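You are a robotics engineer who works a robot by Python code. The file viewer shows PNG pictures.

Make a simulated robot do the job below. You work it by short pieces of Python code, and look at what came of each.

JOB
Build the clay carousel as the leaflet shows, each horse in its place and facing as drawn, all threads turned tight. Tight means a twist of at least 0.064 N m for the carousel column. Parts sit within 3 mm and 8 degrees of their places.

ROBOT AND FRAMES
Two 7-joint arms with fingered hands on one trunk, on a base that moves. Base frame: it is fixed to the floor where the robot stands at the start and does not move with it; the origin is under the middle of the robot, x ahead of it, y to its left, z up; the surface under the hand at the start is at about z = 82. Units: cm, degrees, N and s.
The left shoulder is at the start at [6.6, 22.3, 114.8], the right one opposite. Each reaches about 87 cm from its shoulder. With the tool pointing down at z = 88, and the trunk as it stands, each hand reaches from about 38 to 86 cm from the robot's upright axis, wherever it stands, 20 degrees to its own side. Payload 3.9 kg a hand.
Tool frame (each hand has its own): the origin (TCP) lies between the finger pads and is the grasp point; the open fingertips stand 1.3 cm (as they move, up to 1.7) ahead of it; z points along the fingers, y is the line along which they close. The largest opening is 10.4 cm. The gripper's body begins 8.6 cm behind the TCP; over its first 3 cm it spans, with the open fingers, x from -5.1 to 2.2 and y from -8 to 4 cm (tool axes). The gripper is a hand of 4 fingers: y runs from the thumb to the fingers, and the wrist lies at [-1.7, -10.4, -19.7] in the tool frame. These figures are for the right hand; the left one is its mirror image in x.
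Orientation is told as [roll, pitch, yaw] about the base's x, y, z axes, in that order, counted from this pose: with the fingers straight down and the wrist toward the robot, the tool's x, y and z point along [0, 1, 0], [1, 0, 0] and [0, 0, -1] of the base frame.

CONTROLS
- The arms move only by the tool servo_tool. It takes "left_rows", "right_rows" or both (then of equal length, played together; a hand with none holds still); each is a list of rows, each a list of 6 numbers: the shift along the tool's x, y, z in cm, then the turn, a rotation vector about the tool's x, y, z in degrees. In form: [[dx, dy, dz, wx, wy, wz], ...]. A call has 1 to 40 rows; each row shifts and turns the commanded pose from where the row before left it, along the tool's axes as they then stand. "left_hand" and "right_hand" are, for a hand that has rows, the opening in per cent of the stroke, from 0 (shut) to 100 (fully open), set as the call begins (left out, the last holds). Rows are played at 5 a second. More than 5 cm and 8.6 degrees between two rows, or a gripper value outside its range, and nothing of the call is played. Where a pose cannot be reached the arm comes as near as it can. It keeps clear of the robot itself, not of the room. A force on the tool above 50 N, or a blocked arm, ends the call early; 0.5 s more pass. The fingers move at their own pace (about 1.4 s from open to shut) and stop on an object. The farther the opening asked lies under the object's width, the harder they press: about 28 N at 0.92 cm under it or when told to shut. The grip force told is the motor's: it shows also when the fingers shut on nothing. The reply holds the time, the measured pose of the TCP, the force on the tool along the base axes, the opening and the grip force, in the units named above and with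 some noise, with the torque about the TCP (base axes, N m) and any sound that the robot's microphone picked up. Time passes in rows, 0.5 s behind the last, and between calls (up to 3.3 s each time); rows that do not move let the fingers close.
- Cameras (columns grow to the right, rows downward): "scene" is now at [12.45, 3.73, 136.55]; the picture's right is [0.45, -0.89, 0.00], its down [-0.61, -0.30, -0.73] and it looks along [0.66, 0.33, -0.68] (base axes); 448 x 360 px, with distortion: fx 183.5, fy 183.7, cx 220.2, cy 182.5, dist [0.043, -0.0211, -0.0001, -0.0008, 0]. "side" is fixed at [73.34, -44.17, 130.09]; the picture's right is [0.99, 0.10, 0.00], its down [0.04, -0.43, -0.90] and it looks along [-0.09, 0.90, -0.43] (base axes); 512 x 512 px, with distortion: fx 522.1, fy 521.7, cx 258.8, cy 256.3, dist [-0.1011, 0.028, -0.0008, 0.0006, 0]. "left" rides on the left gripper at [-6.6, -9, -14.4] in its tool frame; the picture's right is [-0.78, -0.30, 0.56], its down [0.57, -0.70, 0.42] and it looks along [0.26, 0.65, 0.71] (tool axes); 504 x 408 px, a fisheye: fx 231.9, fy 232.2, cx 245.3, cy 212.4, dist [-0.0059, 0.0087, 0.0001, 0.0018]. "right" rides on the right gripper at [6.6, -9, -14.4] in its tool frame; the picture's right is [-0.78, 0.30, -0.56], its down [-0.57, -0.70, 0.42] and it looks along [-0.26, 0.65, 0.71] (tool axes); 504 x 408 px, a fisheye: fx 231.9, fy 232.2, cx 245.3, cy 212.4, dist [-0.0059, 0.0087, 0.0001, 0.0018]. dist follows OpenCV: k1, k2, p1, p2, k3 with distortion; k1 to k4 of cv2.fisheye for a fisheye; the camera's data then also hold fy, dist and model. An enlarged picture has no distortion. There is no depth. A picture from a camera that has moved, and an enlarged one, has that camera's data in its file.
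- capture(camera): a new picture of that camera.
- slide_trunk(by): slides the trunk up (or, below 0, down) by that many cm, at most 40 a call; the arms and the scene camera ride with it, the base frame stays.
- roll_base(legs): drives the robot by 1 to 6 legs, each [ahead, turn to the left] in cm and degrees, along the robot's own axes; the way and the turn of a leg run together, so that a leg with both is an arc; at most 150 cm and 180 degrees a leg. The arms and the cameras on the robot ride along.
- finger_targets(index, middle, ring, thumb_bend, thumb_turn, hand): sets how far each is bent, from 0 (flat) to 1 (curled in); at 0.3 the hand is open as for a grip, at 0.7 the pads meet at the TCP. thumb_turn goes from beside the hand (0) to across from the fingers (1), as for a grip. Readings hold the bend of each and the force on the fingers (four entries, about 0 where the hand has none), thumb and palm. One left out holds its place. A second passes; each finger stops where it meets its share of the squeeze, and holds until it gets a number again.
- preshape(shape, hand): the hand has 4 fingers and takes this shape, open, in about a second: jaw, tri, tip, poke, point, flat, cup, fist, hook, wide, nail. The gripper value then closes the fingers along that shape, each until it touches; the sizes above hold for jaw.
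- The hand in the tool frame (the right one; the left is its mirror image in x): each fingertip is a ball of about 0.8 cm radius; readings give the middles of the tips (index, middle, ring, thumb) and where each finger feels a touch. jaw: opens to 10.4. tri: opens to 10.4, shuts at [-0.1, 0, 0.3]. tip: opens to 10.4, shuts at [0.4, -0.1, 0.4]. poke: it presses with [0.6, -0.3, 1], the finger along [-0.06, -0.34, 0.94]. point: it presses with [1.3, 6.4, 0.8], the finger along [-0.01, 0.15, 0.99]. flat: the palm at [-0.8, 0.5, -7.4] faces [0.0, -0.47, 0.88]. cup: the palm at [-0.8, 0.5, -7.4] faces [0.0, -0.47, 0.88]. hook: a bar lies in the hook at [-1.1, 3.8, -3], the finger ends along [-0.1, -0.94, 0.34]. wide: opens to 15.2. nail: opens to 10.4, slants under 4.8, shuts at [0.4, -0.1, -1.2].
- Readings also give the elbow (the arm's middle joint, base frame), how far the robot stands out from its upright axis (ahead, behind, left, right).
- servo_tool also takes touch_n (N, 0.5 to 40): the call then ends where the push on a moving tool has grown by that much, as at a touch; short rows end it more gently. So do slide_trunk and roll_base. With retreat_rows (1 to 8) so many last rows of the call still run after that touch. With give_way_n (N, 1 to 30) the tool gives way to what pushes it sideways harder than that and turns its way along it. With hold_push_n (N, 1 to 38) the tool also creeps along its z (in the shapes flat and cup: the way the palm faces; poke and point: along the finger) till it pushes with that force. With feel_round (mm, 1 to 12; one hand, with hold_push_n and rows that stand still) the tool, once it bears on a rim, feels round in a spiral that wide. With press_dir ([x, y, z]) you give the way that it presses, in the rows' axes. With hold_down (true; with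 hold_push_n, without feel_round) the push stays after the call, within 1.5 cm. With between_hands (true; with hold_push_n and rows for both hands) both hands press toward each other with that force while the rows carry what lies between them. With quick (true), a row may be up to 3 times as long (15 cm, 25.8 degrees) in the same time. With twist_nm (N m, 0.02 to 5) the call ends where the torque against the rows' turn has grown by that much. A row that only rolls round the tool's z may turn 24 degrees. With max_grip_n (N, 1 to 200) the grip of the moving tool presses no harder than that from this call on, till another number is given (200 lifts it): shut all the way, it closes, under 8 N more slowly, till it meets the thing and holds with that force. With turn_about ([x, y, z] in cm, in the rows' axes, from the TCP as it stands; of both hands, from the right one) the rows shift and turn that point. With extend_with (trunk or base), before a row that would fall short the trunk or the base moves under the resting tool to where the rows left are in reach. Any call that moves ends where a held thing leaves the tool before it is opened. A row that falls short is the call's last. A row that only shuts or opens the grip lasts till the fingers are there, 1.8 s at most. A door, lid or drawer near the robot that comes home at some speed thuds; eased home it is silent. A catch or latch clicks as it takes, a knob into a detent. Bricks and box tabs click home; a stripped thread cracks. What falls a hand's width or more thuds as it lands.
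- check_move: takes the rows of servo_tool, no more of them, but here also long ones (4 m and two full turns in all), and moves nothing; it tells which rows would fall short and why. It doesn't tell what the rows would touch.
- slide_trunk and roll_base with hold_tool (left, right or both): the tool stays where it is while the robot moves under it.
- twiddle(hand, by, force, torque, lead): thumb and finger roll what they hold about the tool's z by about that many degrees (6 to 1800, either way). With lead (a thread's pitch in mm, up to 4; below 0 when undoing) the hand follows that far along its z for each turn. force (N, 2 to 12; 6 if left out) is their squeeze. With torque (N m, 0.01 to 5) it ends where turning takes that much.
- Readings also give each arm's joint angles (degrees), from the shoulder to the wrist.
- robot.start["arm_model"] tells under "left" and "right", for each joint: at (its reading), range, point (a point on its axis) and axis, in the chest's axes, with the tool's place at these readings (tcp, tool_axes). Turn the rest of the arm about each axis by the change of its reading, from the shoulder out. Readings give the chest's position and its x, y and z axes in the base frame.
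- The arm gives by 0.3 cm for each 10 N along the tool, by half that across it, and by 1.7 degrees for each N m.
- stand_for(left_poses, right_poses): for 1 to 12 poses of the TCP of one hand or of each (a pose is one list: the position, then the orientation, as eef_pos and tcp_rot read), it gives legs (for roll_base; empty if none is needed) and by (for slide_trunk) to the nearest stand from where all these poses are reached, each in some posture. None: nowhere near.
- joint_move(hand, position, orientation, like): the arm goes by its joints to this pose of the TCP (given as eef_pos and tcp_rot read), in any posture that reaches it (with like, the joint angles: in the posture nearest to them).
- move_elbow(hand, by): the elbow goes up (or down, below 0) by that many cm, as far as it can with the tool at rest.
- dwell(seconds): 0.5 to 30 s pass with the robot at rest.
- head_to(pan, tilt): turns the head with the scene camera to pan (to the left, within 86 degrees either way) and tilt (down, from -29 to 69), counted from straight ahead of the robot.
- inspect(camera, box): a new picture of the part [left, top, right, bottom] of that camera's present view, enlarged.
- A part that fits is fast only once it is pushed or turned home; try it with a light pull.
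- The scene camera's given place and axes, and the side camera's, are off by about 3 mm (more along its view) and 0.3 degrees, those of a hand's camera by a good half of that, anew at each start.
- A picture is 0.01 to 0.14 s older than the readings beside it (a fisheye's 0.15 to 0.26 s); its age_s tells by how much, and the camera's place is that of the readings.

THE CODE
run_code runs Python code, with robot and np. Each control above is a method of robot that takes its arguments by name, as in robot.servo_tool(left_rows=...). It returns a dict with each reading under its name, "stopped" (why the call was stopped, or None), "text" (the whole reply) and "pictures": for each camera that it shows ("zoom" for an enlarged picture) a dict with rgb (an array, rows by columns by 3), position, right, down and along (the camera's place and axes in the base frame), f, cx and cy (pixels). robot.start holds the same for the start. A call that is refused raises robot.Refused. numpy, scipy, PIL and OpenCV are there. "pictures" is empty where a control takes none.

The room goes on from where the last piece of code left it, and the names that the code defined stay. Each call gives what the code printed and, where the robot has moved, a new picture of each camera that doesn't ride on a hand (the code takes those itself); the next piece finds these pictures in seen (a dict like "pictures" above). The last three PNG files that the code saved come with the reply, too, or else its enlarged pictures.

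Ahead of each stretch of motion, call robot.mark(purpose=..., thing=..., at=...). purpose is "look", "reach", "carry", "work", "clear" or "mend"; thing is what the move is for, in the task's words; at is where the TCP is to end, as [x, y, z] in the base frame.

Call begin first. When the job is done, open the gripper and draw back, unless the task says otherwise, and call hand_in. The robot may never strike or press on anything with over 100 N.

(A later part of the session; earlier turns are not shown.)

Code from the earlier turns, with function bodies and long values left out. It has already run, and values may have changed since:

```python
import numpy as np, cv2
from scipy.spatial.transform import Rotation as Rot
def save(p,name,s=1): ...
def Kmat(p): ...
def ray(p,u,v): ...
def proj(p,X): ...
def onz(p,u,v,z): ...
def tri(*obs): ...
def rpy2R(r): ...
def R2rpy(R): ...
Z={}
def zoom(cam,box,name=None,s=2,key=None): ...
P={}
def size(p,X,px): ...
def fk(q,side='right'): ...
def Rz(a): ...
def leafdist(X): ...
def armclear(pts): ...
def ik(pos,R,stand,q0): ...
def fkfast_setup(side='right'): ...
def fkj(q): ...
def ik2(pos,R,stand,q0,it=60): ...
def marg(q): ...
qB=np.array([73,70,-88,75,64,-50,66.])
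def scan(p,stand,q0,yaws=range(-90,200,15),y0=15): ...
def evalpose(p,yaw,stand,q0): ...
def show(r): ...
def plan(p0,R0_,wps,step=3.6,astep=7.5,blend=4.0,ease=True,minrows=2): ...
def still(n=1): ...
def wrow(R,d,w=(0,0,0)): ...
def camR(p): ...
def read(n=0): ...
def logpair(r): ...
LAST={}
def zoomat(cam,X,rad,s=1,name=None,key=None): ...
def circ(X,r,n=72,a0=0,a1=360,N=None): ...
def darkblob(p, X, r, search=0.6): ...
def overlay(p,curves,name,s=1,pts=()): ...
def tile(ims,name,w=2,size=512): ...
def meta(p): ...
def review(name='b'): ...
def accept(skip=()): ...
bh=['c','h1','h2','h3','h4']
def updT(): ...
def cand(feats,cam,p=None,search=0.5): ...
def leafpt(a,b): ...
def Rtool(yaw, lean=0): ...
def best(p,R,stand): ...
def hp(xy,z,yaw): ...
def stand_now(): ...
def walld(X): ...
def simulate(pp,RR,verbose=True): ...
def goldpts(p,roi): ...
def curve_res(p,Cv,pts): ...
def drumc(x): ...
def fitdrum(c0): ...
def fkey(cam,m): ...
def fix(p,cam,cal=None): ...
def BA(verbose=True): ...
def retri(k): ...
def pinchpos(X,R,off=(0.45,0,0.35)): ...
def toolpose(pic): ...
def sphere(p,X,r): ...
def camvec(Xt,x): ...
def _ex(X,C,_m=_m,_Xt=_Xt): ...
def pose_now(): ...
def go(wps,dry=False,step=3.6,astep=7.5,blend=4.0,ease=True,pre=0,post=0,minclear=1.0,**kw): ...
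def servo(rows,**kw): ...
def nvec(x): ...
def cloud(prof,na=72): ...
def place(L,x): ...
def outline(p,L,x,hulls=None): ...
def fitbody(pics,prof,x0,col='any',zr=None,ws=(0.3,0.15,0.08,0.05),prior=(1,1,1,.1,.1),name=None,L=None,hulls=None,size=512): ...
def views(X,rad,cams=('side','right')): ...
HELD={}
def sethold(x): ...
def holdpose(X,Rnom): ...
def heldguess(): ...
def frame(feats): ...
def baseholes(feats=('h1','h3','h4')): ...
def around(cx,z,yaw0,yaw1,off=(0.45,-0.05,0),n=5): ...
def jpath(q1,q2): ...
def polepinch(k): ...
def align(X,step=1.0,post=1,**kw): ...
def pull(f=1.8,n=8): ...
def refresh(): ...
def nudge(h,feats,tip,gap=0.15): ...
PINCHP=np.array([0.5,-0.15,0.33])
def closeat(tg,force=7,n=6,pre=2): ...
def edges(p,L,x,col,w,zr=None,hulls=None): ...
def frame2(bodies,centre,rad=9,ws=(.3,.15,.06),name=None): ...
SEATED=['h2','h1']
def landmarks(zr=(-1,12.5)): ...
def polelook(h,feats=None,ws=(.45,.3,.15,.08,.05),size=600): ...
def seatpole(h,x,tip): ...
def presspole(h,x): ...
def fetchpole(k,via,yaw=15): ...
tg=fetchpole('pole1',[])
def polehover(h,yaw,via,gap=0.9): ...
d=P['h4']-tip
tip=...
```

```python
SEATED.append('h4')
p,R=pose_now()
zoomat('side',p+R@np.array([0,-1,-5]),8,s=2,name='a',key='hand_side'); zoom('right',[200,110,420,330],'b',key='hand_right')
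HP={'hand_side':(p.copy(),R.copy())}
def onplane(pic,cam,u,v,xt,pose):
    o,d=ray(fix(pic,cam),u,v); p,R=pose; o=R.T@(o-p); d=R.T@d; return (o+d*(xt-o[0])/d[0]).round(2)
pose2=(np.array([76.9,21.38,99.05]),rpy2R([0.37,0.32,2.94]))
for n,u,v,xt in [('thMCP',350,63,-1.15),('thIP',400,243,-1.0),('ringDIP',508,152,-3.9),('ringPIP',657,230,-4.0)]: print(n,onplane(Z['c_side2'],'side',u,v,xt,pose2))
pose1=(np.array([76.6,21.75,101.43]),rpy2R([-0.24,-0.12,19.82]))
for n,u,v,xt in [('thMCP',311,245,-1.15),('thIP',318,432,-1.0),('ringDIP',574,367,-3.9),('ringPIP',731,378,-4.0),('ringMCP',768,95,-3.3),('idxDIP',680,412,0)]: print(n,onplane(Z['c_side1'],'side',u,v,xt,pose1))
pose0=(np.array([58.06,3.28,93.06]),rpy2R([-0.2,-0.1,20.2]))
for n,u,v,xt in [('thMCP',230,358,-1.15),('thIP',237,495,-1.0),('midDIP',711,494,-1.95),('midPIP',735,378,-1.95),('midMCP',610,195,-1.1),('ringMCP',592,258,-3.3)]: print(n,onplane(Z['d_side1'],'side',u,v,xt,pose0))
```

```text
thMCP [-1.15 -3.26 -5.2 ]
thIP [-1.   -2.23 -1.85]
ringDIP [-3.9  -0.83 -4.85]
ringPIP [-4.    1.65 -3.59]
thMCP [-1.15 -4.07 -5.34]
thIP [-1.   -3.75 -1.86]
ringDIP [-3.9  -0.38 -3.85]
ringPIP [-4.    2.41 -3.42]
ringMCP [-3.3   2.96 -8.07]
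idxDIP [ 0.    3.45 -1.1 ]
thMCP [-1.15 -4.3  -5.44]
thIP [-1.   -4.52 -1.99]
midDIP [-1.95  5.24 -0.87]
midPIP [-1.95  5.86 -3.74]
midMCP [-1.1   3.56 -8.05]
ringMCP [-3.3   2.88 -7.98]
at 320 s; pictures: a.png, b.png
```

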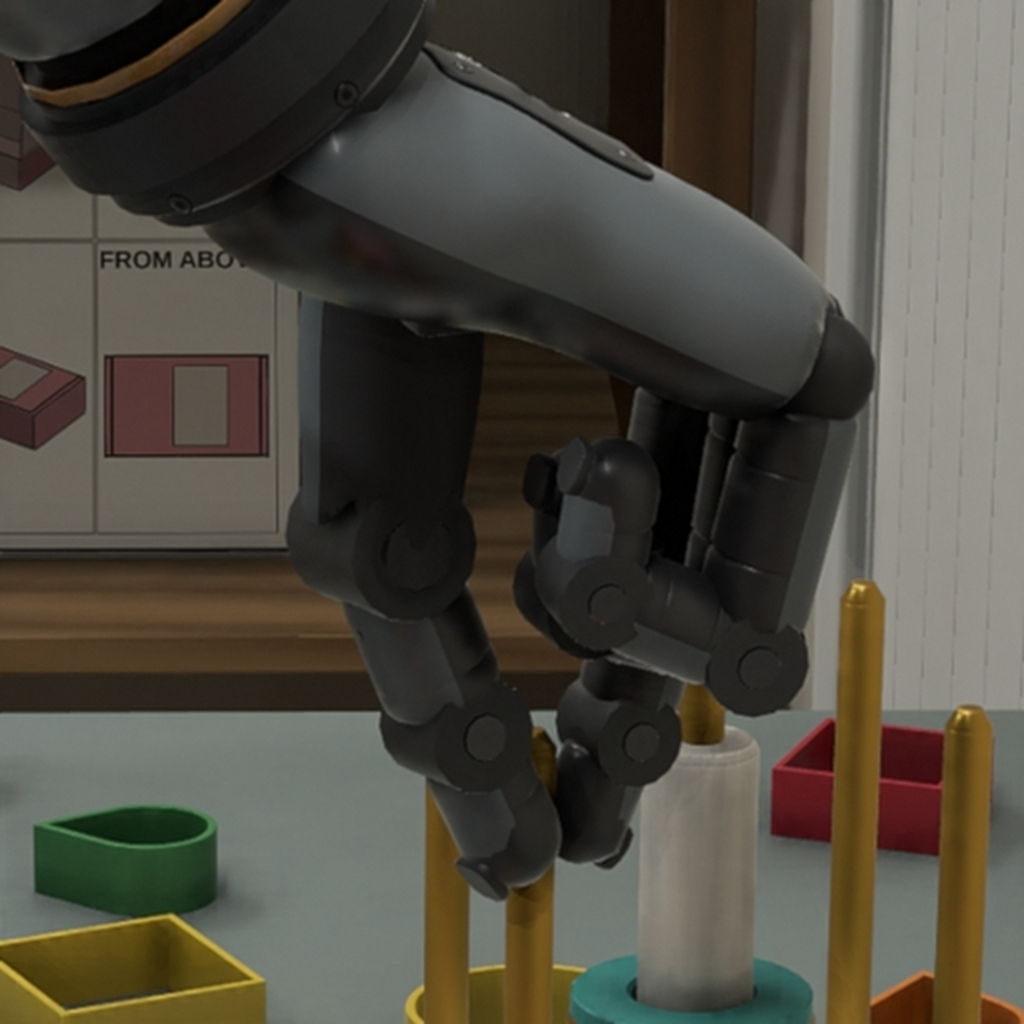

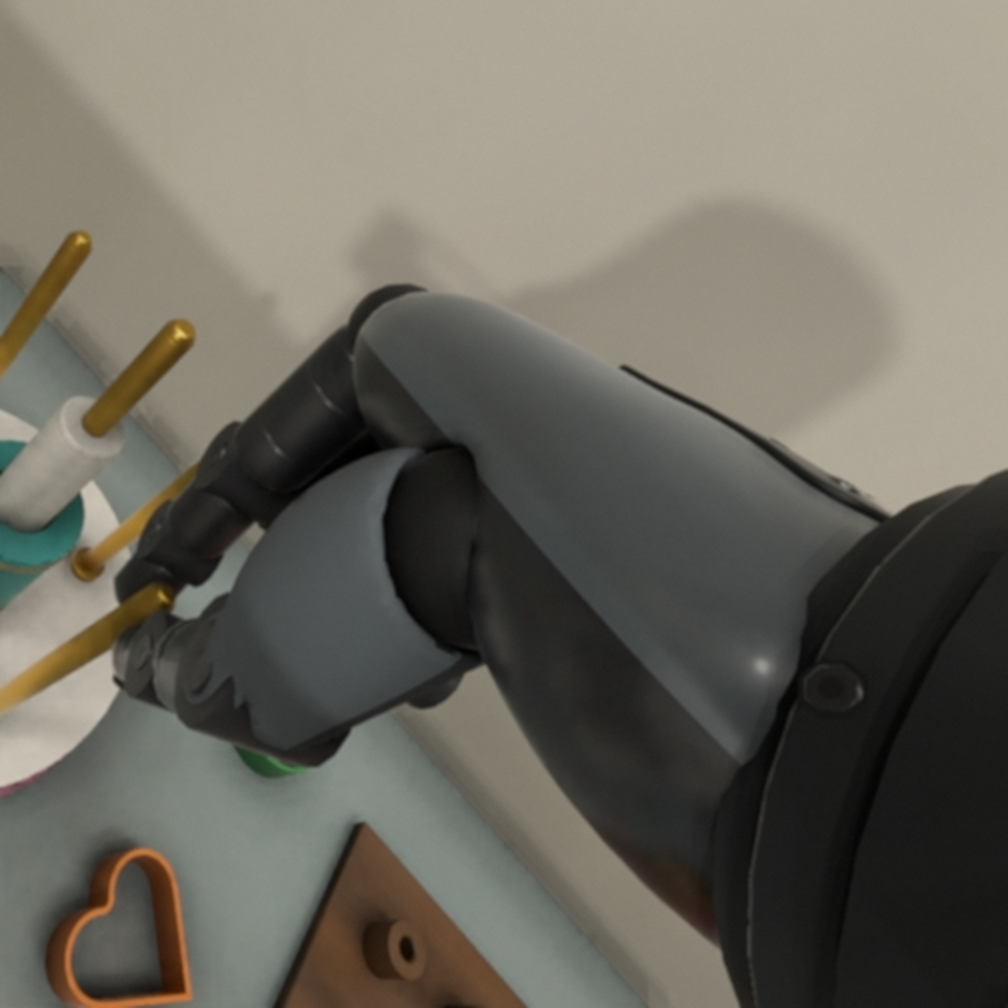

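```python
open('/workdir/h10.py','w').write('''
def handpts(h):
    # spheres (x,y,z,r) of the tip shape; h = distance of a pad's centre from the middle
    I=lambda a:np.interp(h,[1.0,1.45,3.0,4.2],a)
    ch=[[(0.2,-3.0,-9.5,1.5),(0,I([-3.1,-3.26,-4.07,-4.3]),-5.3,1.2),(0,I([-1.9,-2.23,-3.75,-4.52]),-1.87,1.0),(0,-h-.05,.25,.88)],
        [(1.25,3.3,-8.1,1.0),(1.05,I([3.0,3.35,4.8,5.8]),-3.8,.93),(.9,I([1.85,2.25,3.9,5.2]),-1.2,.88),(.8,h-.05,.37,.76)],
        [(-1.1,3.4,-8.1,1.0),(-1.1,2.7,-3.4,.88),(-1.1,-.3,-3.4,.85),(-1.1,-.25,-5.6,.76)],
        [(-3.3,2.9,-8.0,1.0),(-3.1,2.4,-3.45,.9),(-3.0,-.5,-3.9,.87),(-3.0,-.5,-6.4,.76)]]
    out=[]
    for c in ch:
        c=np.array(c)
        for a,b in zip(c[:-1],c[1:]): out+=list(a+np.linspace(0,1,7)[:,None]*(b-a))
    for xx in np.linspace(-3.2,1.1,5):
        for s in np.linspace(-7,2.2,9): out.append([xx,0.5+.88*s+.47*1.25,-7.4+.47*s-.88*1.25,1.25])
    return np.array(out)
def cyld(X,r,c,rad,z0,z1):
    dr=np.hypot(X[:,0]-c[0],X[:,1]-c[1])-rad; dz=np.maximum(z0-X[:,2],X[:,2]-z1)
    return (np.where((dr>0)&(dz>0),np.hypot(dr,dz),np.maximum(dr,dz))-r).min()
def carousel_obs():
    z=P['c'][2]
    return {**{h:(P[h],.38,z,z+11.97) for h in bh[1:]},'col':(P['c'],1.0,z,z+10.5),'pin':(P['c'],.38,z,z+14.9),'drum':(P['c'],2.15,z,z+6)}
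def handclear(p,R,h,obs,skiptips=False):
    S=handpts(h); X=S[:,:3]@R.T+p
    return {k:cyld(X,S[:,3],*o) for k,o in obs.items()}
''')
exec(open('/workdir/h10.py').read())
PINB=np.array([0.42,-0.1,0.3])
st=stand_now(); OB=carousel_obs()
for h in bh[1:]:
    print(h,'theta',np.degrees(np.arctan2(*(P[h]-P['c'])[1::-1])).round(1))
    for lean,zp in ((4,90.3),(20,86.7)):
        o=[]
        for yaw in range(-45,140,15):
            Rg=Rtool(yaw,lean); worst=9;own=9
            for z in np.linspace(zp,98,6):
                tp=pinchpos([P[h][0],P[h][1],z],Rg,PINB); c=handclear(tp,Rg,1.9,OB); own=min(own,c.pop(h)); worst=min(worst,min(c.values()))
            tp=pinchpos([P[h][0],P[h][1],zp],Rg,PINB); q,e,pts=ik2(tp,Rg,st,qB,40)
            cam=tp+Rg@np.array([6.6,-9,-14.4]); env=min(armclear(pts),leafdist(cam)[0]-2.5,leafdist(cam+[0,0,5])[0]-2.5,walld(pts[5])[0]-5)
            o.append('%d:%.1f/%s'%(yaw,worst,('%.0f'%env) if e<.1 else 'x'))
        print('  lean',lean,'own %.2f'%own,' '.join(o))
```

```text
h1 theta 150.6
  lean 4 own 0.56 -45:-0.4/1 -30:-0.6/0 -15:0.1/-0 0:-0.3/-0 15:-0.8/0 30:-1.3/2 45:-0.8/4 60:-0.7/4 75:-0.7/6 90:-0.3/8 105:0.3/8 120:0.1/7 135:-0.3/x
  lean 20 own 0.64 -45:-0.6/-5 -30:-1.3/-4 -15:-1.4/-3 0:-1.3/-1 15:-1.7/1 30:-2.6/4 45:-2.4/6 60:-2.2/8 75:-2.1/9 90:-1.2/7 105:-1.6/x 120:-1.5/x 135:-1.2/x
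h2 theta 60.7
  lean 4 own 0.56 -45:-0.8/x -30:-0.7/1 -15:-0.7/1 0:-0.3/2 15:0.3/4 30:0.1/5 45:-0.3/7 60:-0.1/8 75:0.4/8 90:0.8/5 105:1.4/x 120:1.9/x 135:2.4/x
  lean 20 own 0.64 -45:-2.4/-4 -30:-2.2/-2 -15:-2.1/0 0:-1.2/2 15:-1.6/5 30:-1.5/7 45:-1.2/9 60:-0.5/7 75:0.3/x 90:0.9/x 105:1.4/x 120:1.9/x 135:2.4/x
h3 theta -29.4
  lean 4 own 0.56 -45:-0.3/3 -30:-0.1/4 -15:0.4/4 0:0.8/6 15:1.4/7 30:1.9/9 45:2.4/11 60:2.3/10 75:1.8/7 90:1.2/4 105:0.6/x 120:0.2/x 135:-0.4/x
  lean 20 own 0.64 -45:-1.2/0 -30:-0.5/2 -15:0.3/4 0:1.0/7 15:1.4/9 30:1.9/12 45:2.4/9 60:2.3/5 75:1.8/x 90:1.3/x 105:0.8/x 120:0.1/x 135:-0.6/x
h4 theta -119.3
  lean 4 own 0.56 -45:2.4/2 -30:2.3/1 -15:1.8/1 0:1.2/1 15:0.6/2 30:0.2/4 45:-0.4/5 60:-0.6/5 75:0.1/7 90:-0.3/9 105:-0.8/9 120:-1.3/6 135:-0.8/4
  lean 20 own 0.64 -45:2.4/-3 -30:2.3/-2 -15:1.8/-0 0:1.3/2 15:0.8/5 30:0.1/6 45:-0.6/7 60:-1.3/9 75:-1.4/9 90:-1.3/6 105:-1.7/x 120:-2.6/x 135:-2.4/x
at 320 s; pictures: none, as the robot has not moved
```

```python
def Rtool(yaw,lean=0,pitch=0):
    return rpy2R([0,0,yaw])@Rot.from_euler('y',lean,degrees=True).as_matrix()@Rot.from_euler('x',pitch,degrees=True).as_matrix()
def envclear(tp,Rg,st,q0=None):
    q,e,pts=ik2(tp,Rg,st,qB if q0 is None else q0,40)
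    cam=tp+Rg@np.array([6.6,-9,-14.4]); return (min(armclear(pts),leafdist(cam)[0]-2.5,leafdist(cam+[0,0,5])[0]-2.5,walld(pts[5])[0]-5) if e<.1 else -99)
for h in bh[1:]:
    for zp in (90.3,91.3,92.3):
        res=[]
        for yaw in range(-15,125,7):
            for lean in (0,5,10):
                for pitch in (-10,0,10):
                    Rg=Rtool(yaw,lean,pitch); worst=9;own=9
                    for z in np.linspace(zp,98,5):
                        tp=pinchpos([P[h][0],P[h][1],z],Rg,PINB); c=handclear(tp,Rg,1.9,OB); own=min(own,c.pop(h)); worst=min(worst,min(c.values()))
                    if own>0.15: res.append((round(worst,2),yaw,lean,pitch,round(own,2)))
        res.sort(reverse=True); out=[]
        for r_ in res:
            Rg=Rtool(*r_[1:4])
            if r_[3]!=0 and sum(o[3]!=0 for o in out)>=2: continue
            env=envclear(pinchpos([P[h][0],P[h][1],zp],Rg,PINB),Rg,st)
            if env>2.5: out.append(r_+(round(env),))
            if len(out)>=4: break
        print(h,zp,[tuple(float(a) for a in o) for o in out])
```

```text
h1 90.3 [(1.14, 90.0, 0.0, 10.0, 0.35, 7.0), (0.94, 97.0, 0.0, 10.0, 0.35, 7.0), (0.49, 104.0, 0.0, 0.0, 0.3, 9.0), (0.45, 111.0, 0.0, 0.0, 0.3, 8.0)]
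h1 91.3 [(1.24, 90.0, 0.0, 10.0, 0.35, 7.0), (1.19, 97.0, 0.0, 10.0, 0.35, 7.0), (0.95, 97.0, 0.0, 0.0, 0.3, 8.0), (0.87, 104.0, 0.0, 0.0, 0.3, 9.0)]
h1 92.3 [(1.82, 97.0, 0.0, 10.0, 0.35, 7.0), (1.61, 104.0, 0.0, 10.0, 0.35, 8.0), (1.4, 104.0, 0.0, 0.0, 0.3, 9.0), (1.36, 97.0, 0.0, 0.0, 0.3, 8.0)]
h2 90.3 [(1.15, -1.0, 0.0, 10.0, 0.35, 4.0), (1.04, 97.0, 0.0, 0.0, 0.3, 5.0), (0.96, 6.0, 0.0, 10.0, 0.35, 4.0), (0.8, 90.0, 0.0, 0.0, 0.3, 7.0)]
h2 91.3 [(1.28, 97.0, 0.0, 0.0, 0.3, 5.0), (1.21, 6.0, 0.0, 10.0, 0.35, 5.0), (1.18, -1.0, 0.0, 10.0, 0.35, 5.0), (1.08, 90.0, 0.0, 0.0, 0.3, 7.0)]
h2 92.3 [(1.84, 6.0, 0.0, 10.0, 0.35, 6.0), (1.71, 97.0, 0.0, 0.0, 0.3, 5.0), (1.64, 13.0, 0.0, 10.0, 0.35, 6.0), (1.58, 90.0, 5.0, 0.0, 0.62, 5.0)]
h3 90.3 [(2.56, 48.0, 10.0, 10.0, 0.62, 7.0), (2.53, 48.0, 5.0, 10.0, 0.61, 9.0), (2.51, 48.0, 10.0, 0.0, 0.64, 10.0), (2.51, 48.0, 5.0, 0.0, 0.62, 11.0)]
h3 91.3 [(2.66, 48.0, 5.0, 10.0, 0.61, 9.0), (2.65, 55.0, 10.0, -10.0, 0.61, 11.0), (2.57, 48.0, 5.0, 0.0, 0.62, 11.0), (2.57, 48.0, 0.0, 0.0, 0.3, 11.0)]
h3 92.3 [(2.96, 55.0, 0.0, -10.0, 0.29, 10.0), (2.93, 55.0, 5.0, -10.0, 0.61, 11.0), (2.9, 48.0, 0.0, 0.0, 0.3, 11.0), (2.89, 48.0, 5.0, 0.0, 0.62, 11.0)]
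h4 90.3 [(1.77, -15.0, 0.0, 10.0, 0.35, 4.0), (1.74, -15.0, 5.0, 10.0, 0.61, 4.0), (0.54, 20.0, 10.0, 0.0, 0.64, 4.0), (0.47, 20.0, 5.0, 0.0, 0.62, 3.0)]
h4 91.3 [(1.78, -15.0, 0.0, 10.0, 0.35, 5.0), (1.75, -15.0, 5.0, 10.0, 0.61, 4.0), (0.98, 13.0, 10.0, 0.0, 0.64, 3.0), (0.81, 20.0, 10.0, 0.0, 0.64, 4.0)]
h4 92.3 [(2.05, -15.0, 0.0, 10.0, 0.35, 5.0), (2.04, -15.0, 5.0, 10.0, 0.61, 5.0), (1.54, 13.0, 10.0, 0.0, 0.64, 3.0), (1.51, 13.0, 5.0, 0.0, 0.62, 3.0)]
at 320 s; pictures: none, as the robot has not moved
```

```python
def beadprof(n):
    z=np.linspace(0,1.1*n,n*10+1); zc=(np.minimum(np.floor(z/1.1),n-1)+.5)*1.1
    return list(zip(z,np.maximum(np.sqrt(.75**2-(z-zc)**2),.5)))
refresh(); print(P['orangeA'],P['orangeB'],P['purpleA'],P['purpleB'])
OB=carousel_obs()
def pathclear(pp,RR,h,obs,skip=()):
    w={}
    for i in range(len(pp)-1):
        for s in (0,.33,.66,1):
            c=handclear(pp[i]*(1-s)+pp[i+1]*s,RR[i] if s<.5 else RR[i+1],h,obs)
            for k,v in c.items():
                if k not in skip: w[k]=min(w.get(k,99),v)
    k=min(w,key=w.get); print('   hand clearance %.2f (%s)'%(w[k],k)); return w[k]
def boardobs():
    zb=P['orangeB'][2]-2.2 if 'zb' not in globals() else globals()['zb']; o={}
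    for k,(rad,top) in {'orangeA':(.75,2.2),'orangeB':(.75,2.2),'purpleA':(.75,4.4),'purpleB':(.75,4.4),'rose':(1.1,2.9),'finA':(.8,1.9),'finB':(.8,1.9),'finC':(.8,1.9),'finD':(.8,1.9)}.items():
        if k not in GONE: o[k]=(P[k],rad,zb,zb+top)
    if 'roof' not in GONE: o['roof']=(P['roof_c'],7.1,zb,zb+1.2); o['cone']=(P['roof_c'],3,zb,zb+2.2); o['hub']=(P['roof_c'],1.1,zb,zb+4)
    for k,hd in HEAD.items():
        if k in GONE: continue
        u=np.array([np.cos(np.radians(hd)),np.sin(np.radians(hd)),0])
        for j,(s,top) in enumerate(((-2.1,3.0),(-1.2,3.1),(0,3.3),(1.2,4.3),(2.2,4.8))): o[k+str(j)]=(P[k]+u*s,.85,zb,zb+top)
    o['board']=([64,20],40,zb-1,zb)
    return o
GONE=set(); HEAD={'yellow':88,'pink':72,'blue':207,'white':186}; zb=P['orangeB'][2]-2.2
def fetch(name,X,Rg,via,opening,thing,off=PINB,h=2.0,lift=6.5,own=None,hover=5.0):
    p,R=pose_now(); tg=pinchpos(X,Rg,off)
    wps=[(p+[0,0,lift],R)]+via+[(tg+[0,0,hover],Rg),(tg+[-0.05,0,-0.05],Rg)]
    _,pp,RR=plan(p,R,wps,3.4,7.5,2.0)
    bo=boardobs(); assert pathclear(pp,RR,h,{**bo,**carousel_obs()},skip=[k for k in bo if k.startswith(name)]+([own] if own else []))>0.1
    robot.mark(purpose='reach',thing=thing,at=list(map(float,tg)))
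    return go(wps,pre=2,step=3.4,blend=2.0,post=2,right_hand=opening),tg
def beadcheck(name,off=PINB):
    q=zoomat('right',P[name],2.5); c,rr,e=darkblob(fix(q,'right'),P[name],.45,0.9); X=onz(fix(q,'right'),*c,P[name][2])
    p,R=toolpose(q); print('seen',X-P[name],round(rr,2),round(e,2))
    d=pinchpos(X-[0,0,.55],R,off)-p; print('to go',d)
    tips=[p+R@np.array(t) for t in LAST['r']['right_fingertips']]
    tile([overlay(v,[circ(P[name],.45,16),sphere(v,tips[0],.75),sphere(v,tips[3],.88)],None) for v in views(P[name]-[0,0,.5],3,('side','right'))],'a',size=550)
    return d
Rg=Rtool(20,20)
r,tg=fetch('orangeA',P['orangeA']-[0,0,.55],Rg,[([62,45,101],Rtool(22,10))],30,'orange bead',own='h4')
d=beadcheck('orangeA')
```

```text
fit [75.11 36.45 84.46] tilt [-0.02 -0.08] [] sd [0.05 0.03 0.03] [0.27 0.16] n [34, 270] grow [-0.01  0.  ] med 0.004
   fit [74.58 41.2  84.48] tilt [-0.16 -0.13] [] sd [0.05 0.03 0.03] [0.27 0.18] n [41, 265] grow [0.01 0.  ] med 0.005
[56.25 29.93 85.13] [62.63 28.98 85.11] [67.62 40.42 87.3 ] [68.69 30.91 87.3 ]
   hand clearance 0.65 (board)
   sim: leaflet arm 5.1 cam 4.5 wall 12.7 margin 1 [  87.  115. -146.  115.  -60.  -13.  171.] elb [ 40.   2. 131.]
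stop: None | t 326.0 | pos [55.99 29.42 85.04] rot [19.8  0.5 19.7] | F [ 0.4  0.9 -0.2] M [ 0.   -0.03  0.01] | w 3.02 gf 0.1
   q [-40.2  37.6  12.5 129.5  37.3 -48.8  36.4] elb [ 20.29  -1.8  105.2 ] chest z 123.01 ff [0.0, 0.0, 0.0, 0.1, 0.0, 0.1]
   >> right joints allow a turn about the tool's z of: [80.0, -210.0]
   >> stops so far: 1
   now [56.07 29.44 85.03] [19.8   0.48 19.75]
seen [0.05 0.06 0.  ] 0.45 0.14
to go [ 0.41  0.09 -0.3 ]
at 326 s; pictures: scene, side, a.png
```

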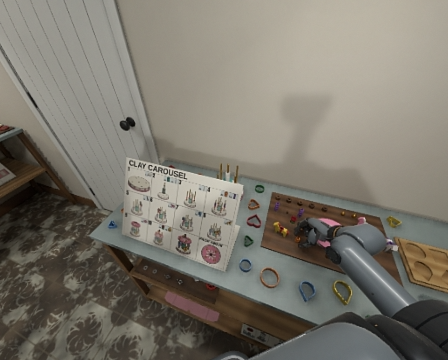

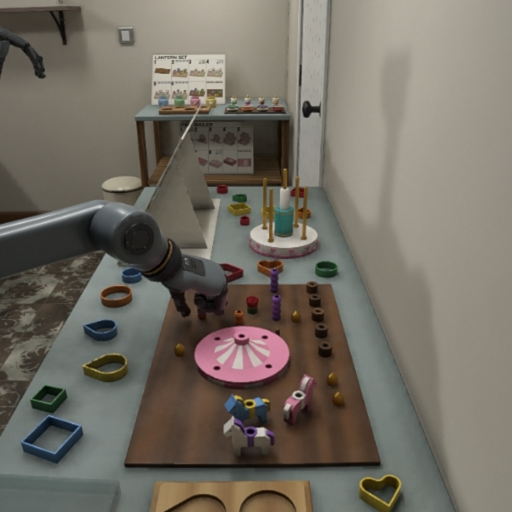

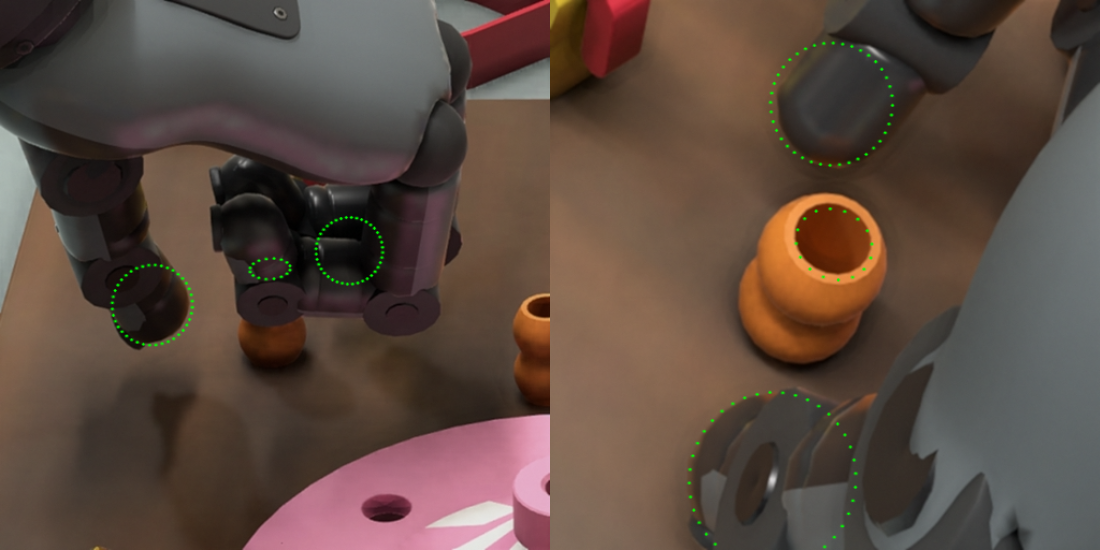

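```python
def closeby(d,force=6,n=6):
    p,R=pose_now()
    if np.linalg.norm(d)>0.08: servo([wrow(R,d)])
    r=servo(still(n),right_hand=0,max_grip_n=force); print('   tips',r['right_fingertips'],r.get('right_touch')); return r
r=closeby(d)
tile([q['rgb'] for q in views(P['orangeA']-[0,0,.5],3,('scene','right'))],'a',size=450)
```

```text
stop: None | t 326.6 | pos [56.68 29.39 84.72] rot [19.8  0.5 19.7] | F [-1.1 -1.   0.7] M [-0.02  0.03 -0.01] | w 3.02 gf 0.0
   q [-39.3  37.9  12.3 128.4  37.6 -48.6  36.2] elb [ 21.05  -1.42 105.1 ] chest z 123.01 ff [0.0, 0.0, 0.0, 0.0, 0.1, 0.1]
   >> right joints allow a turn about the tool's z of: [80.0, -210.0]
   >> stops so far: 1
   now [56.65 29.45 84.74] [19.8   0.44 19.73]
stop: None | t 328.8 | pos [56.63 29.38 84.73] rot [19.8  0.5 19.7] | F [-0.4  1.3  0.2] M [ 0.01 -0.02 -0.02] | w 1.03 gf 5.9
   q [-39.4  37.9  12.3 128.4  37.6 -48.6  36.2] elb [ 20.64  -1.51 104.88] chest z 123.01 ff [5.7, 0.1, 0.0, 0.1, 5.8, 0.1]
   >> right joints allow a turn about the tool's z of: [80.0, -210.0]
   >> stops so far: 1
   now [56.61 29.44 84.75] [19.79  0.44 19.72]
   tips [[0.77, 1.02, 0.39], [-1.07, -0.38, -5.49], [-2.99, -0.69, -6.31], [-0.08, -1.37, 0.19]] [[0.57, 0.46, 0.47], None, None, [0.07, -0.86, 0.33]]
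at 329 s; pictures: scene, side, a.png
```

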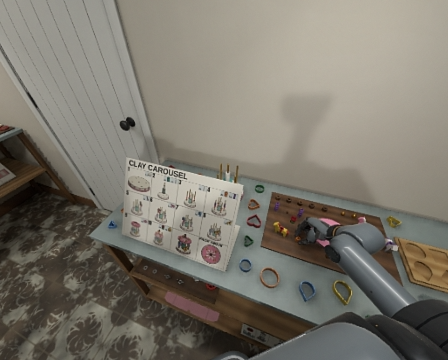

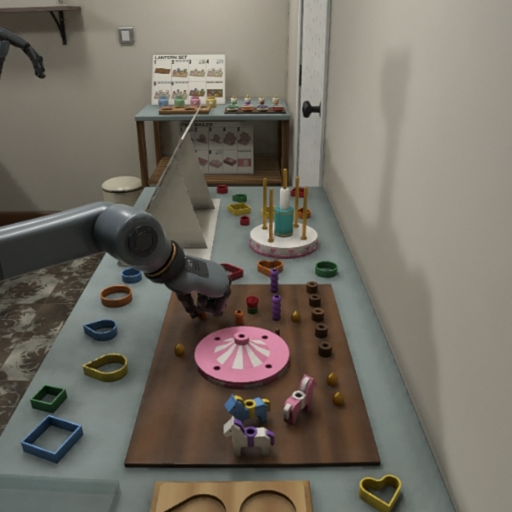

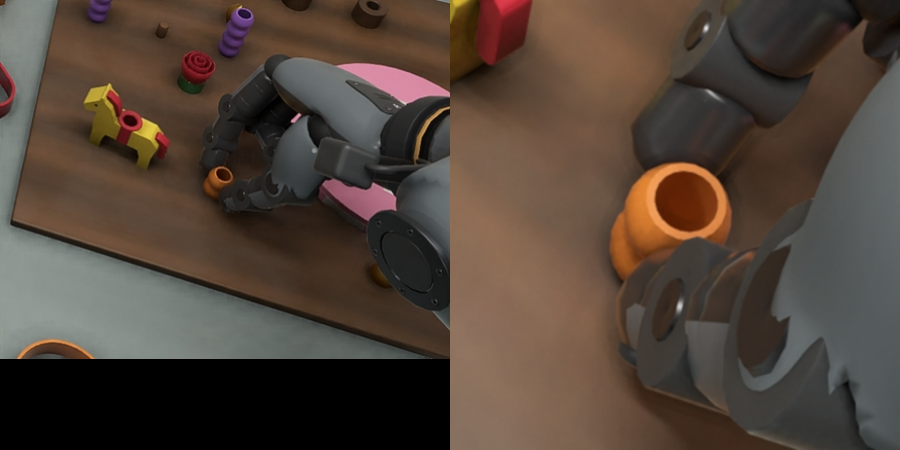

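```python
def top(h): return P[h]+[0,0,11.97 if h!='c' else 14.9]
def setheld_from_touch(below):
    # the part stood upright when gripped; its foot is 'below' under the pinch
    p,R=pose_now(); t=LAST['r']['right_touch']; m=(np.array(t[0])+np.array(t[3]))/2
    HELD['n']=R.T@np.array([0,0,1.]); HELD['t']=m-below*HELD['n']
def carry(X,Rnom,via,thing,h=1.4,skip=(),lift=3.0,above=3.0,post=3,**kw):
    p,R=pose_now(); tp,Rt=holdpose(X,Rnom)
    robot.mark(purpose='carry',thing=thing,at=list(map(float,tp)))
    p0=p+[0,0,1.6]; rows1,_,_=plan(p,R,[(p0,R)],step=0.8,ease=False)
    rows2,pp,RR=plan(p0,R,[(p0+[0,0,lift+3],R)]+via+[(tp+[0,0,above],Rt),(tp,Rt)],step=3.2,blend=2.0)
    assert pathclear(pp,RR,h,{**boardobs(),**carousel_obs()},skip)>0.15
    rows=rows1+rows2+still(post); t=robot.check_move(right_rows=rows)['text']; assert 'every row is in reach' in t,t
    assert simulate(pp,RR)>1
    r=servo(rows,**kw); print('   tips',r['right_fingertips'],r.get('right_touch'))
def beadlook(h,n,col,ws=(.35,.2,.1,.05),cams=('side','right')):
    frame2(landmarks(),P['c']+[0,0,7],11)
    g=heldguess(); x=fitbody(views(g[:3]+[0,0,.55*n-.6],2+.55*n,cams),beadprof(n),g,col,ws=ws,prior=(1,1,1,.15,.15),name='a',size=560); sethold(x)
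    print('foot-poletop',x[:3]-top(h)); return x
GONE.add('orangeA'); setheld_from_touch(1.6)
carry(top('h3')+[0,0,0.7],Rtool(40,20),[([64,42,100],Rtool(30,20))],'orange bead')
x=beadlook('h3',2,'orange')
```

```text
hand clearance 1.64 (h3)
   sim: leaflet arm 13.8 cam 11.5 wall 3.4 margin 8 [ 40.  49. -23.  80.  59. -63.  30.] elb [ 48.  22. 111.]
stop: None | t 333.3 | pos [72.91 61.11 99.44] rot [19.9  0.3 40.1] | F [ 0.6 -0.2 -0.3] M [0.   0.01 0.01] | w 1.04 gf 6.2
   q [ 39.6  47.8 -21.2  80.1  57.8 -63.5  29.3] elb [ 47.27  22.01 110.47] chest z 123.06 ff [5.6, 0.0, 0.0, 0.1, 5.7, 0.1]
   >> right joints allow a turn about the tool's z of: [100.0, -60.0]
   >> stops so far: 1
   now [72.99 61.04 99.44] [19.89  0.24 40.12]
   tips [[0.77, 1.02, 0.39], [-1.03, -0.2, -5.67], [-2.99, -0.33, -6.5], [-0.04, -1.47, 0.37]] [[0.69, 0.45, 0.39], None, None, [0.14, -0.77, 0.28]]
   frame2 [-0.08 -0.03  0.04  0.04  0.03 -0.06] n [149, 178, 107, 114, 262, 82] med 0.015
   fit [72.53 61.4  97.6 ] tilt [-0.11 -1.  ] [] sd [0.02 0.04 0.02] [1.  1.2] n [103, 172] grow [-0.    0.01] med 0.006
   held at [-0.09 -0.14  1.91] axis [0.328, -0.016, -0.945]
foot-poletop [-0.06  0.12  0.96]
at 333 s; pictures: scene, side, a.png
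```

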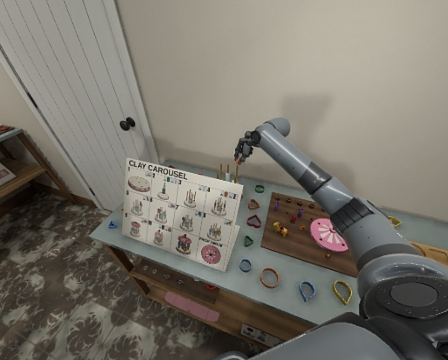

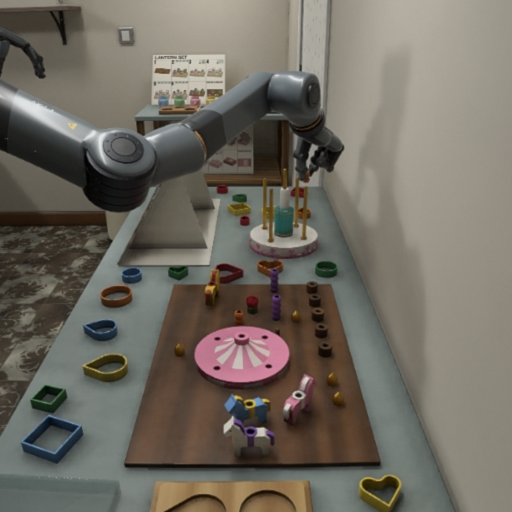

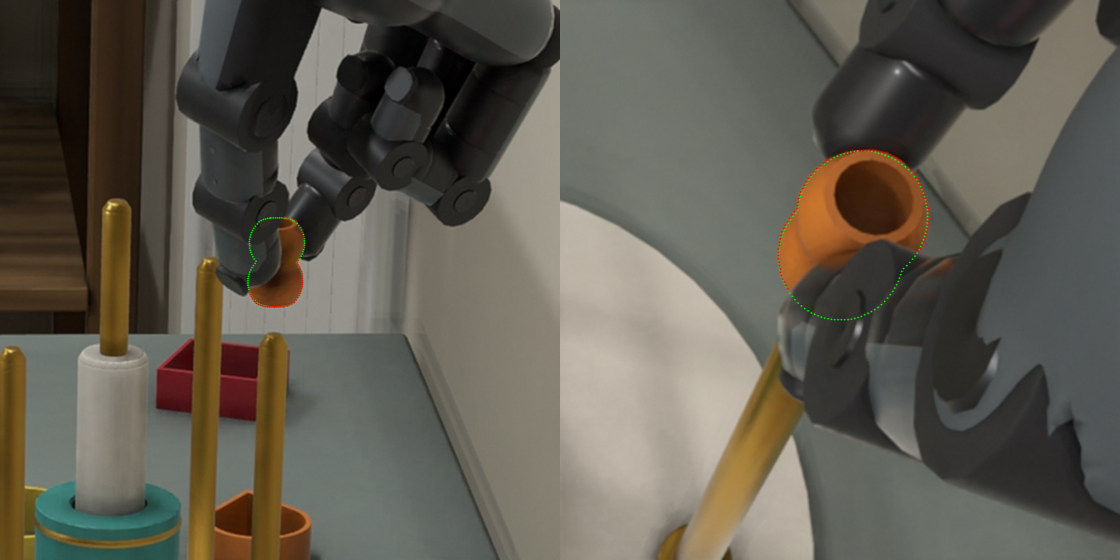

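```python
def thread(h,x,depth,touch=2.5,fast=1.0):
    p,R=pose_now(); d=top(h)-x[:3]; gap=-d[2]
    rows=[wrow(R,[d[0],d[1],-min(.3,gap*.5)])]; rest=gap+1.0-min(.3,gap*.5); n=int(np.ceil(rest/.3)); rows+=[wrow(R,[0,0,-rest/n])]*n
    rest=depth-1.0
    if rest>0: n=int(np.ceil(rest/fast)); rows+=[wrow(R,[0,0,-rest/n])]*n
    pe=p+[d[0],d[1],-gap-depth]; robot.mark(purpose='carry',thing=HELD.get('name','part'),at=list(map(float,pe)))
    pathclear(np.linspace(p+[d[0],d[1],0],pe,10),[R]*10,1.9,carousel_obs())
    t=robot.check_move(right_rows=rows)['text']; assert 'every row is in reach' in t,t
    r=servo(rows,touch_n=touch); print('   tips',r['right_fingertips'],r.get('right_touch')); return r
HELD['name']='orange bead'
r=thread('h3',x,11.55)
g=heldguess(); print('foot-collar',g[:3]-P['h3']-[0,0,.3])
tile([q['rgb'] for q in views(P['h3']+[0,0,6],8)],'a',size=600)
```

```text
hand clearance 0.60 (h3)
stop: stopped in row 18 (right hand): the force on the tool changed by as much as was asked; the commanded pose now lies on the row's line, as far along as the tool got | t 339.7 | pos [73.   61.05 86.85] rot [19.9  0.2 40.1] | F [-1.3 -0.6  0.5] M [-0.03  0.02  0.  ] | w 0.92 gf 4.5
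   q [ 35.3  40.3 -24.9  68.7  55.  -50.4  22.4] elb [ 45.13  23.6  106.57] chest z 123.06 ff [4.6, 0.0, 0.0, 0.0, 5.3, 0.0]
   >> right joints allow a turn about the tool's z of: [80.0, -40.0]
   >> stops so far: 1
   >> stopped in row 18 (right hand): the force on the tool changed by as much as was asked; the commanded pose now lies on the row's line, as far along as the tool got
   now [73.08 61.08 86.9 ] [19.93  0.2  40.08]
   tips [[0.79, 1.14, 0.35], [-1.11, -0.22, -5.44], [-3.02, -0.46, -6.22], [-0.06, -1.43, 0.27]] [[0.74, 0.5, 0.4], None, None, [0.07, -0.78, 0.22]]
foot-collar [0.01 0.13 0.1 ]
at 340 s; pictures: scene, side, a.png
```

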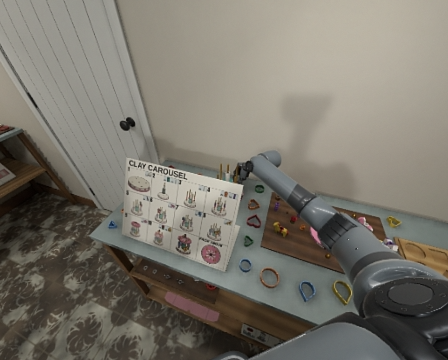

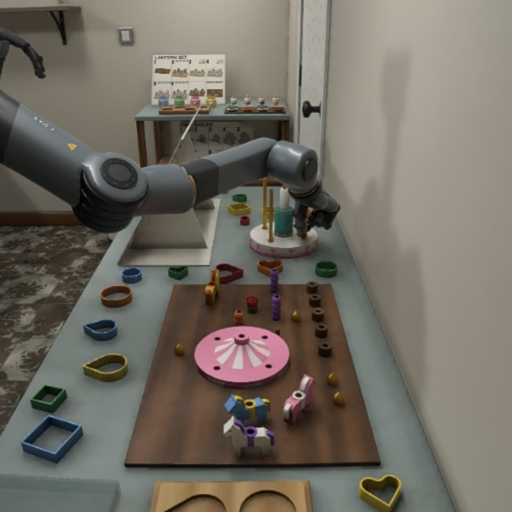

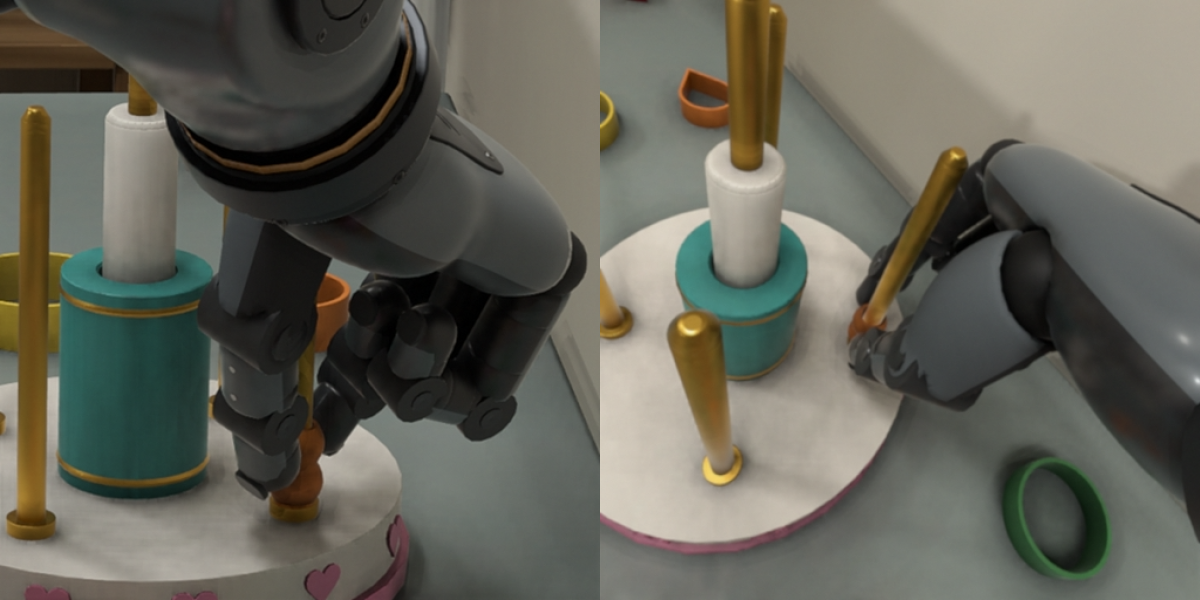

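```python
def fetch(name,X,Rg,via,opening,thing,off=PINB,h=2.0,own=None,hover=5.0,dry=False,pre=2,minc=0.1):
    p,R=pose_now(); tg=pinchpos(X,Rg,off)
    wps=[(p+np.array(v[0][1]) if isinstance(v[0][0],str) else v[0],R if v[1] is None else v[1]) for v in via]+[(tg+[0,0,hover],Rg),(tg+[0,0,-0.1],Rg)]
    _,pp,RR=plan(p,R,wps,3.4,7.5,2.0)
    bo=boardobs(); c=pathclear(pp,RR,h,{**bo,**carousel_obs(),**ONCAR},skip=[k for k in bo if k.startswith(name)]+(list(own) if own else []))
    if dry: return go(wps,pre=pre,step=3.4,blend=2.0,post=2,dry=True)
    assert c>minc
    robot.mark(purpose='reach',thing=thing,at=list(map(float,tg)))
    return go(wps,pre=pre,step=3.4,blend=2.0,post=2,right_hand=opening),tg
ONCAR={}
Rg=Rtool(12,2,10)
r,tg=fetch('orangeB',P['orangeB']-[0,0,.55],Rg,[(('rel',[1.4,-1.6,2.0]),None),([73,52,95],Rtool(35,14,3))],28,'orange bead')
d=beadcheck('orangeB')
```

```text
hand clearance 0.16 (purpleB)
   sim: leaflet arm 11.9 cam 11.3 wall 2.5 margin 22 [-25.  62.   1. 118.  35. -64.  56.] elb [ 33.  -1. 110.]
stop: None | t 344.7 | pos [62.87 28.51 84.66] rot [ 1.7  9.9 12.4] | F [-0.1  0.4 -1.2] M [0.04 0.03 0.  ] | w 2.67 gf 0.1
   q [-24.4  59.6   1.7 118.5  34.4 -65.1  54.9] elb [ 32.84  -0.69 109.04] chest z 122.8 ff [0.0, 0.0, 0.1, 0.0, 0.0, 0.1]
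   >> right joints allow a turn about the tool's z of: [120.0, -210.0]
   >> stops so far: 1
   now [62.95 28.49 84.7 ] [ 1.72  9.89 12.42]
seen [0.17 0.03 0.  ] 0.45 0.19
to go [0.02 0.15 0.08]
at 345 s; pictures: scene, side, a.png
```

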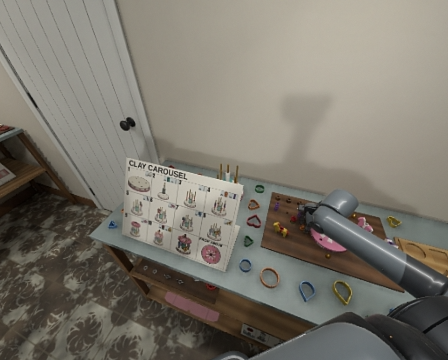

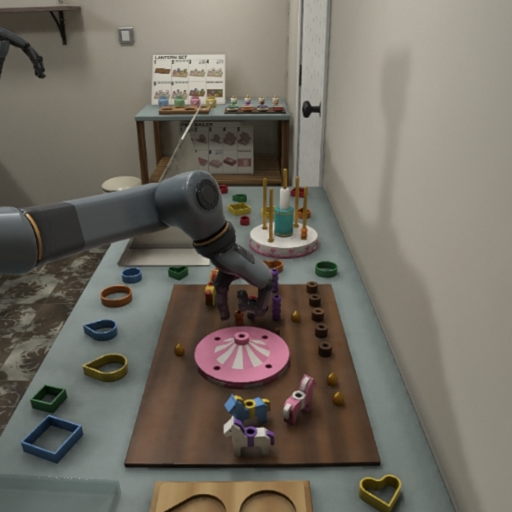

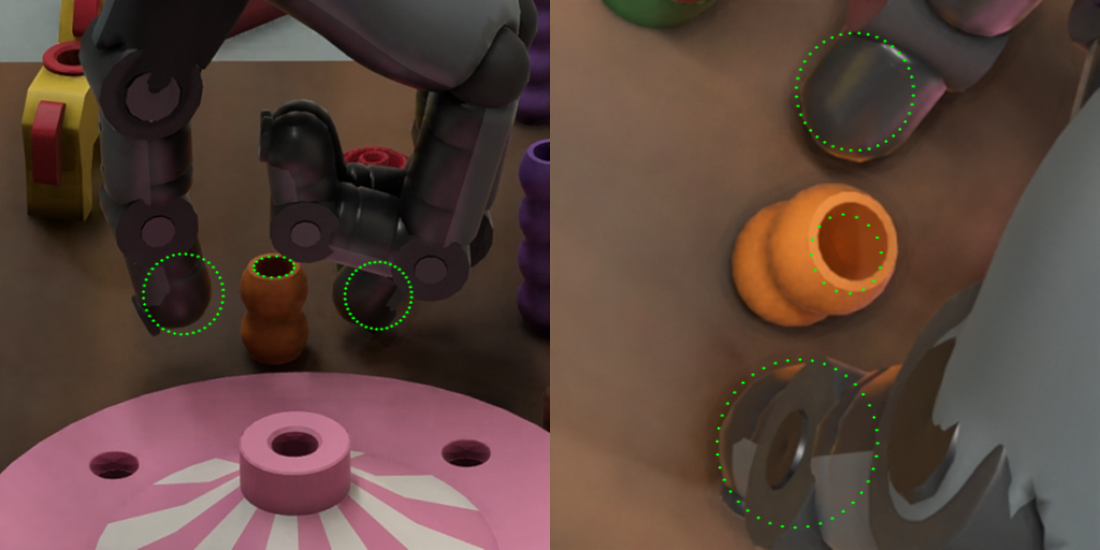

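```python
r=closeby(d); assert r.get('right_touch') and r['right_touch'][0] and r['right_touch'][3]
GONE.add('orangeB'); setheld_from_touch(1.65)
carry(top('h1')+[0,0,0.7],Rtool(95,2,10),[([62.5,46,101],Rtool(55,2,10)),([62,59,103],Rtool(90,2,10))],'orange bead')
x=beadlook('h1',2,'orange')
```

```text
stop: None | t 345.2 | pos [62.88 28.72 84.76] rot [ 1.7  9.9 12.4] | F [-0.5 -0.6  0.3] M [-0.01  0.03  0.  ] | w 2.67 gf 0.1
   q [-23.9  59.6   1.3 118.5  34.2 -65.3  55.1] elb [ 33.11  -1.01 109.1 ] chest z 122.8 ff [0.0, 0.0, 0.0, 0.0, 0.0, 0.1]
   >> right joints allow a turn about the tool's z of: [120.0, -220.0]
   >> stops so far: 1
   now [62.88 28.71 84.73] [ 1.76  9.93 12.44]
stop: None | t 347.4 | pos [62.89 28.71 84.75] rot [ 1.7  9.9 12.4] | F [ 0.3 -0.5  0.2] M [ 0.01 -0.03 -0.03] | w 1.05 gf 3.2
   q [-23.9  59.6   1.3 118.5  34.3 -65.3  55.1] elb [ 33.11  -1.01 109.1 ] chest z 122.8 ff [2.9, 0.1, 0.1, 0.1, 2.9, 0.0]
   >> right joints allow a turn about the tool's z of: [120.0, -220.0]
   >> stops so far: 1
   now [62.88 28.7  84.72] [ 1.77  9.93 12.43]
   tips [[0.82, 1.02, 0.37], [-1.12, -0.35, -5.28], [-3.02, -0.64, -6.14], [0.0, -1.51, 0.32]] [[0.46, 0.61, 0.45], None, None, [-0.08, -0.74, 0.16]]
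   hand clearance 1.09 (rose)
   sim: leaflet arm 8.7 cam 8.6 wall 12.3 margin 18 [ 58.  42. -37.  71.  75. -79. -21.] elb [ 49.  30. 115.]
stop: None | t 352.1 | pos [63.65 66.5  99.18] rot [ 1.9 10.1 95.2] | F [-0.4 -0.6  0.2] M [0.   0.   0.01] | w 0.91 gf 3.0
   q [ 57.2  41.3 -35.4  71.1  73.7 -79.5 -21.4] elb [ 48.58  30.25 114.74] chest z 122.84 ff [3.3, 0.1, 0.0, 0.1, 3.2, 0.0]
   >> right joints allow a turn about the tool's z of: [140.0, -30.0]
   >> stops so far: 1
   now [63.74 66.51 99.21] [ 1.91 10.06 95.2 ]
   tips [[0.82, 1.02, 0.37], [-1.12, -0.35, -5.28], [-3.02, -0.64, -6.14], [0.0, -1.51, 0.32]] [[0.41, 0.53, 0.38], None, None, [-0.09, -0.84, 0.26]]
   frame2 [-0.17  0.02 -0.1  -0.04  0.21 -0.01] n [17, 164, 214, 162, 241, 102] med 0.013
   fit [63.7  66.   97.53] tilt [0.46 9.49] [] sd [0.02 0.03 0.02] [1.11 1.61] n [83, 181] grow [ 0.03 -0.01] med 0.006
   held at [ 0.01 -0.12  1.77] axis [0.009, -0.011, -1.0]
foot-poletop [ 0.16 -0.39  0.89]
at 352 s; pictures: scene, side, a.png
```

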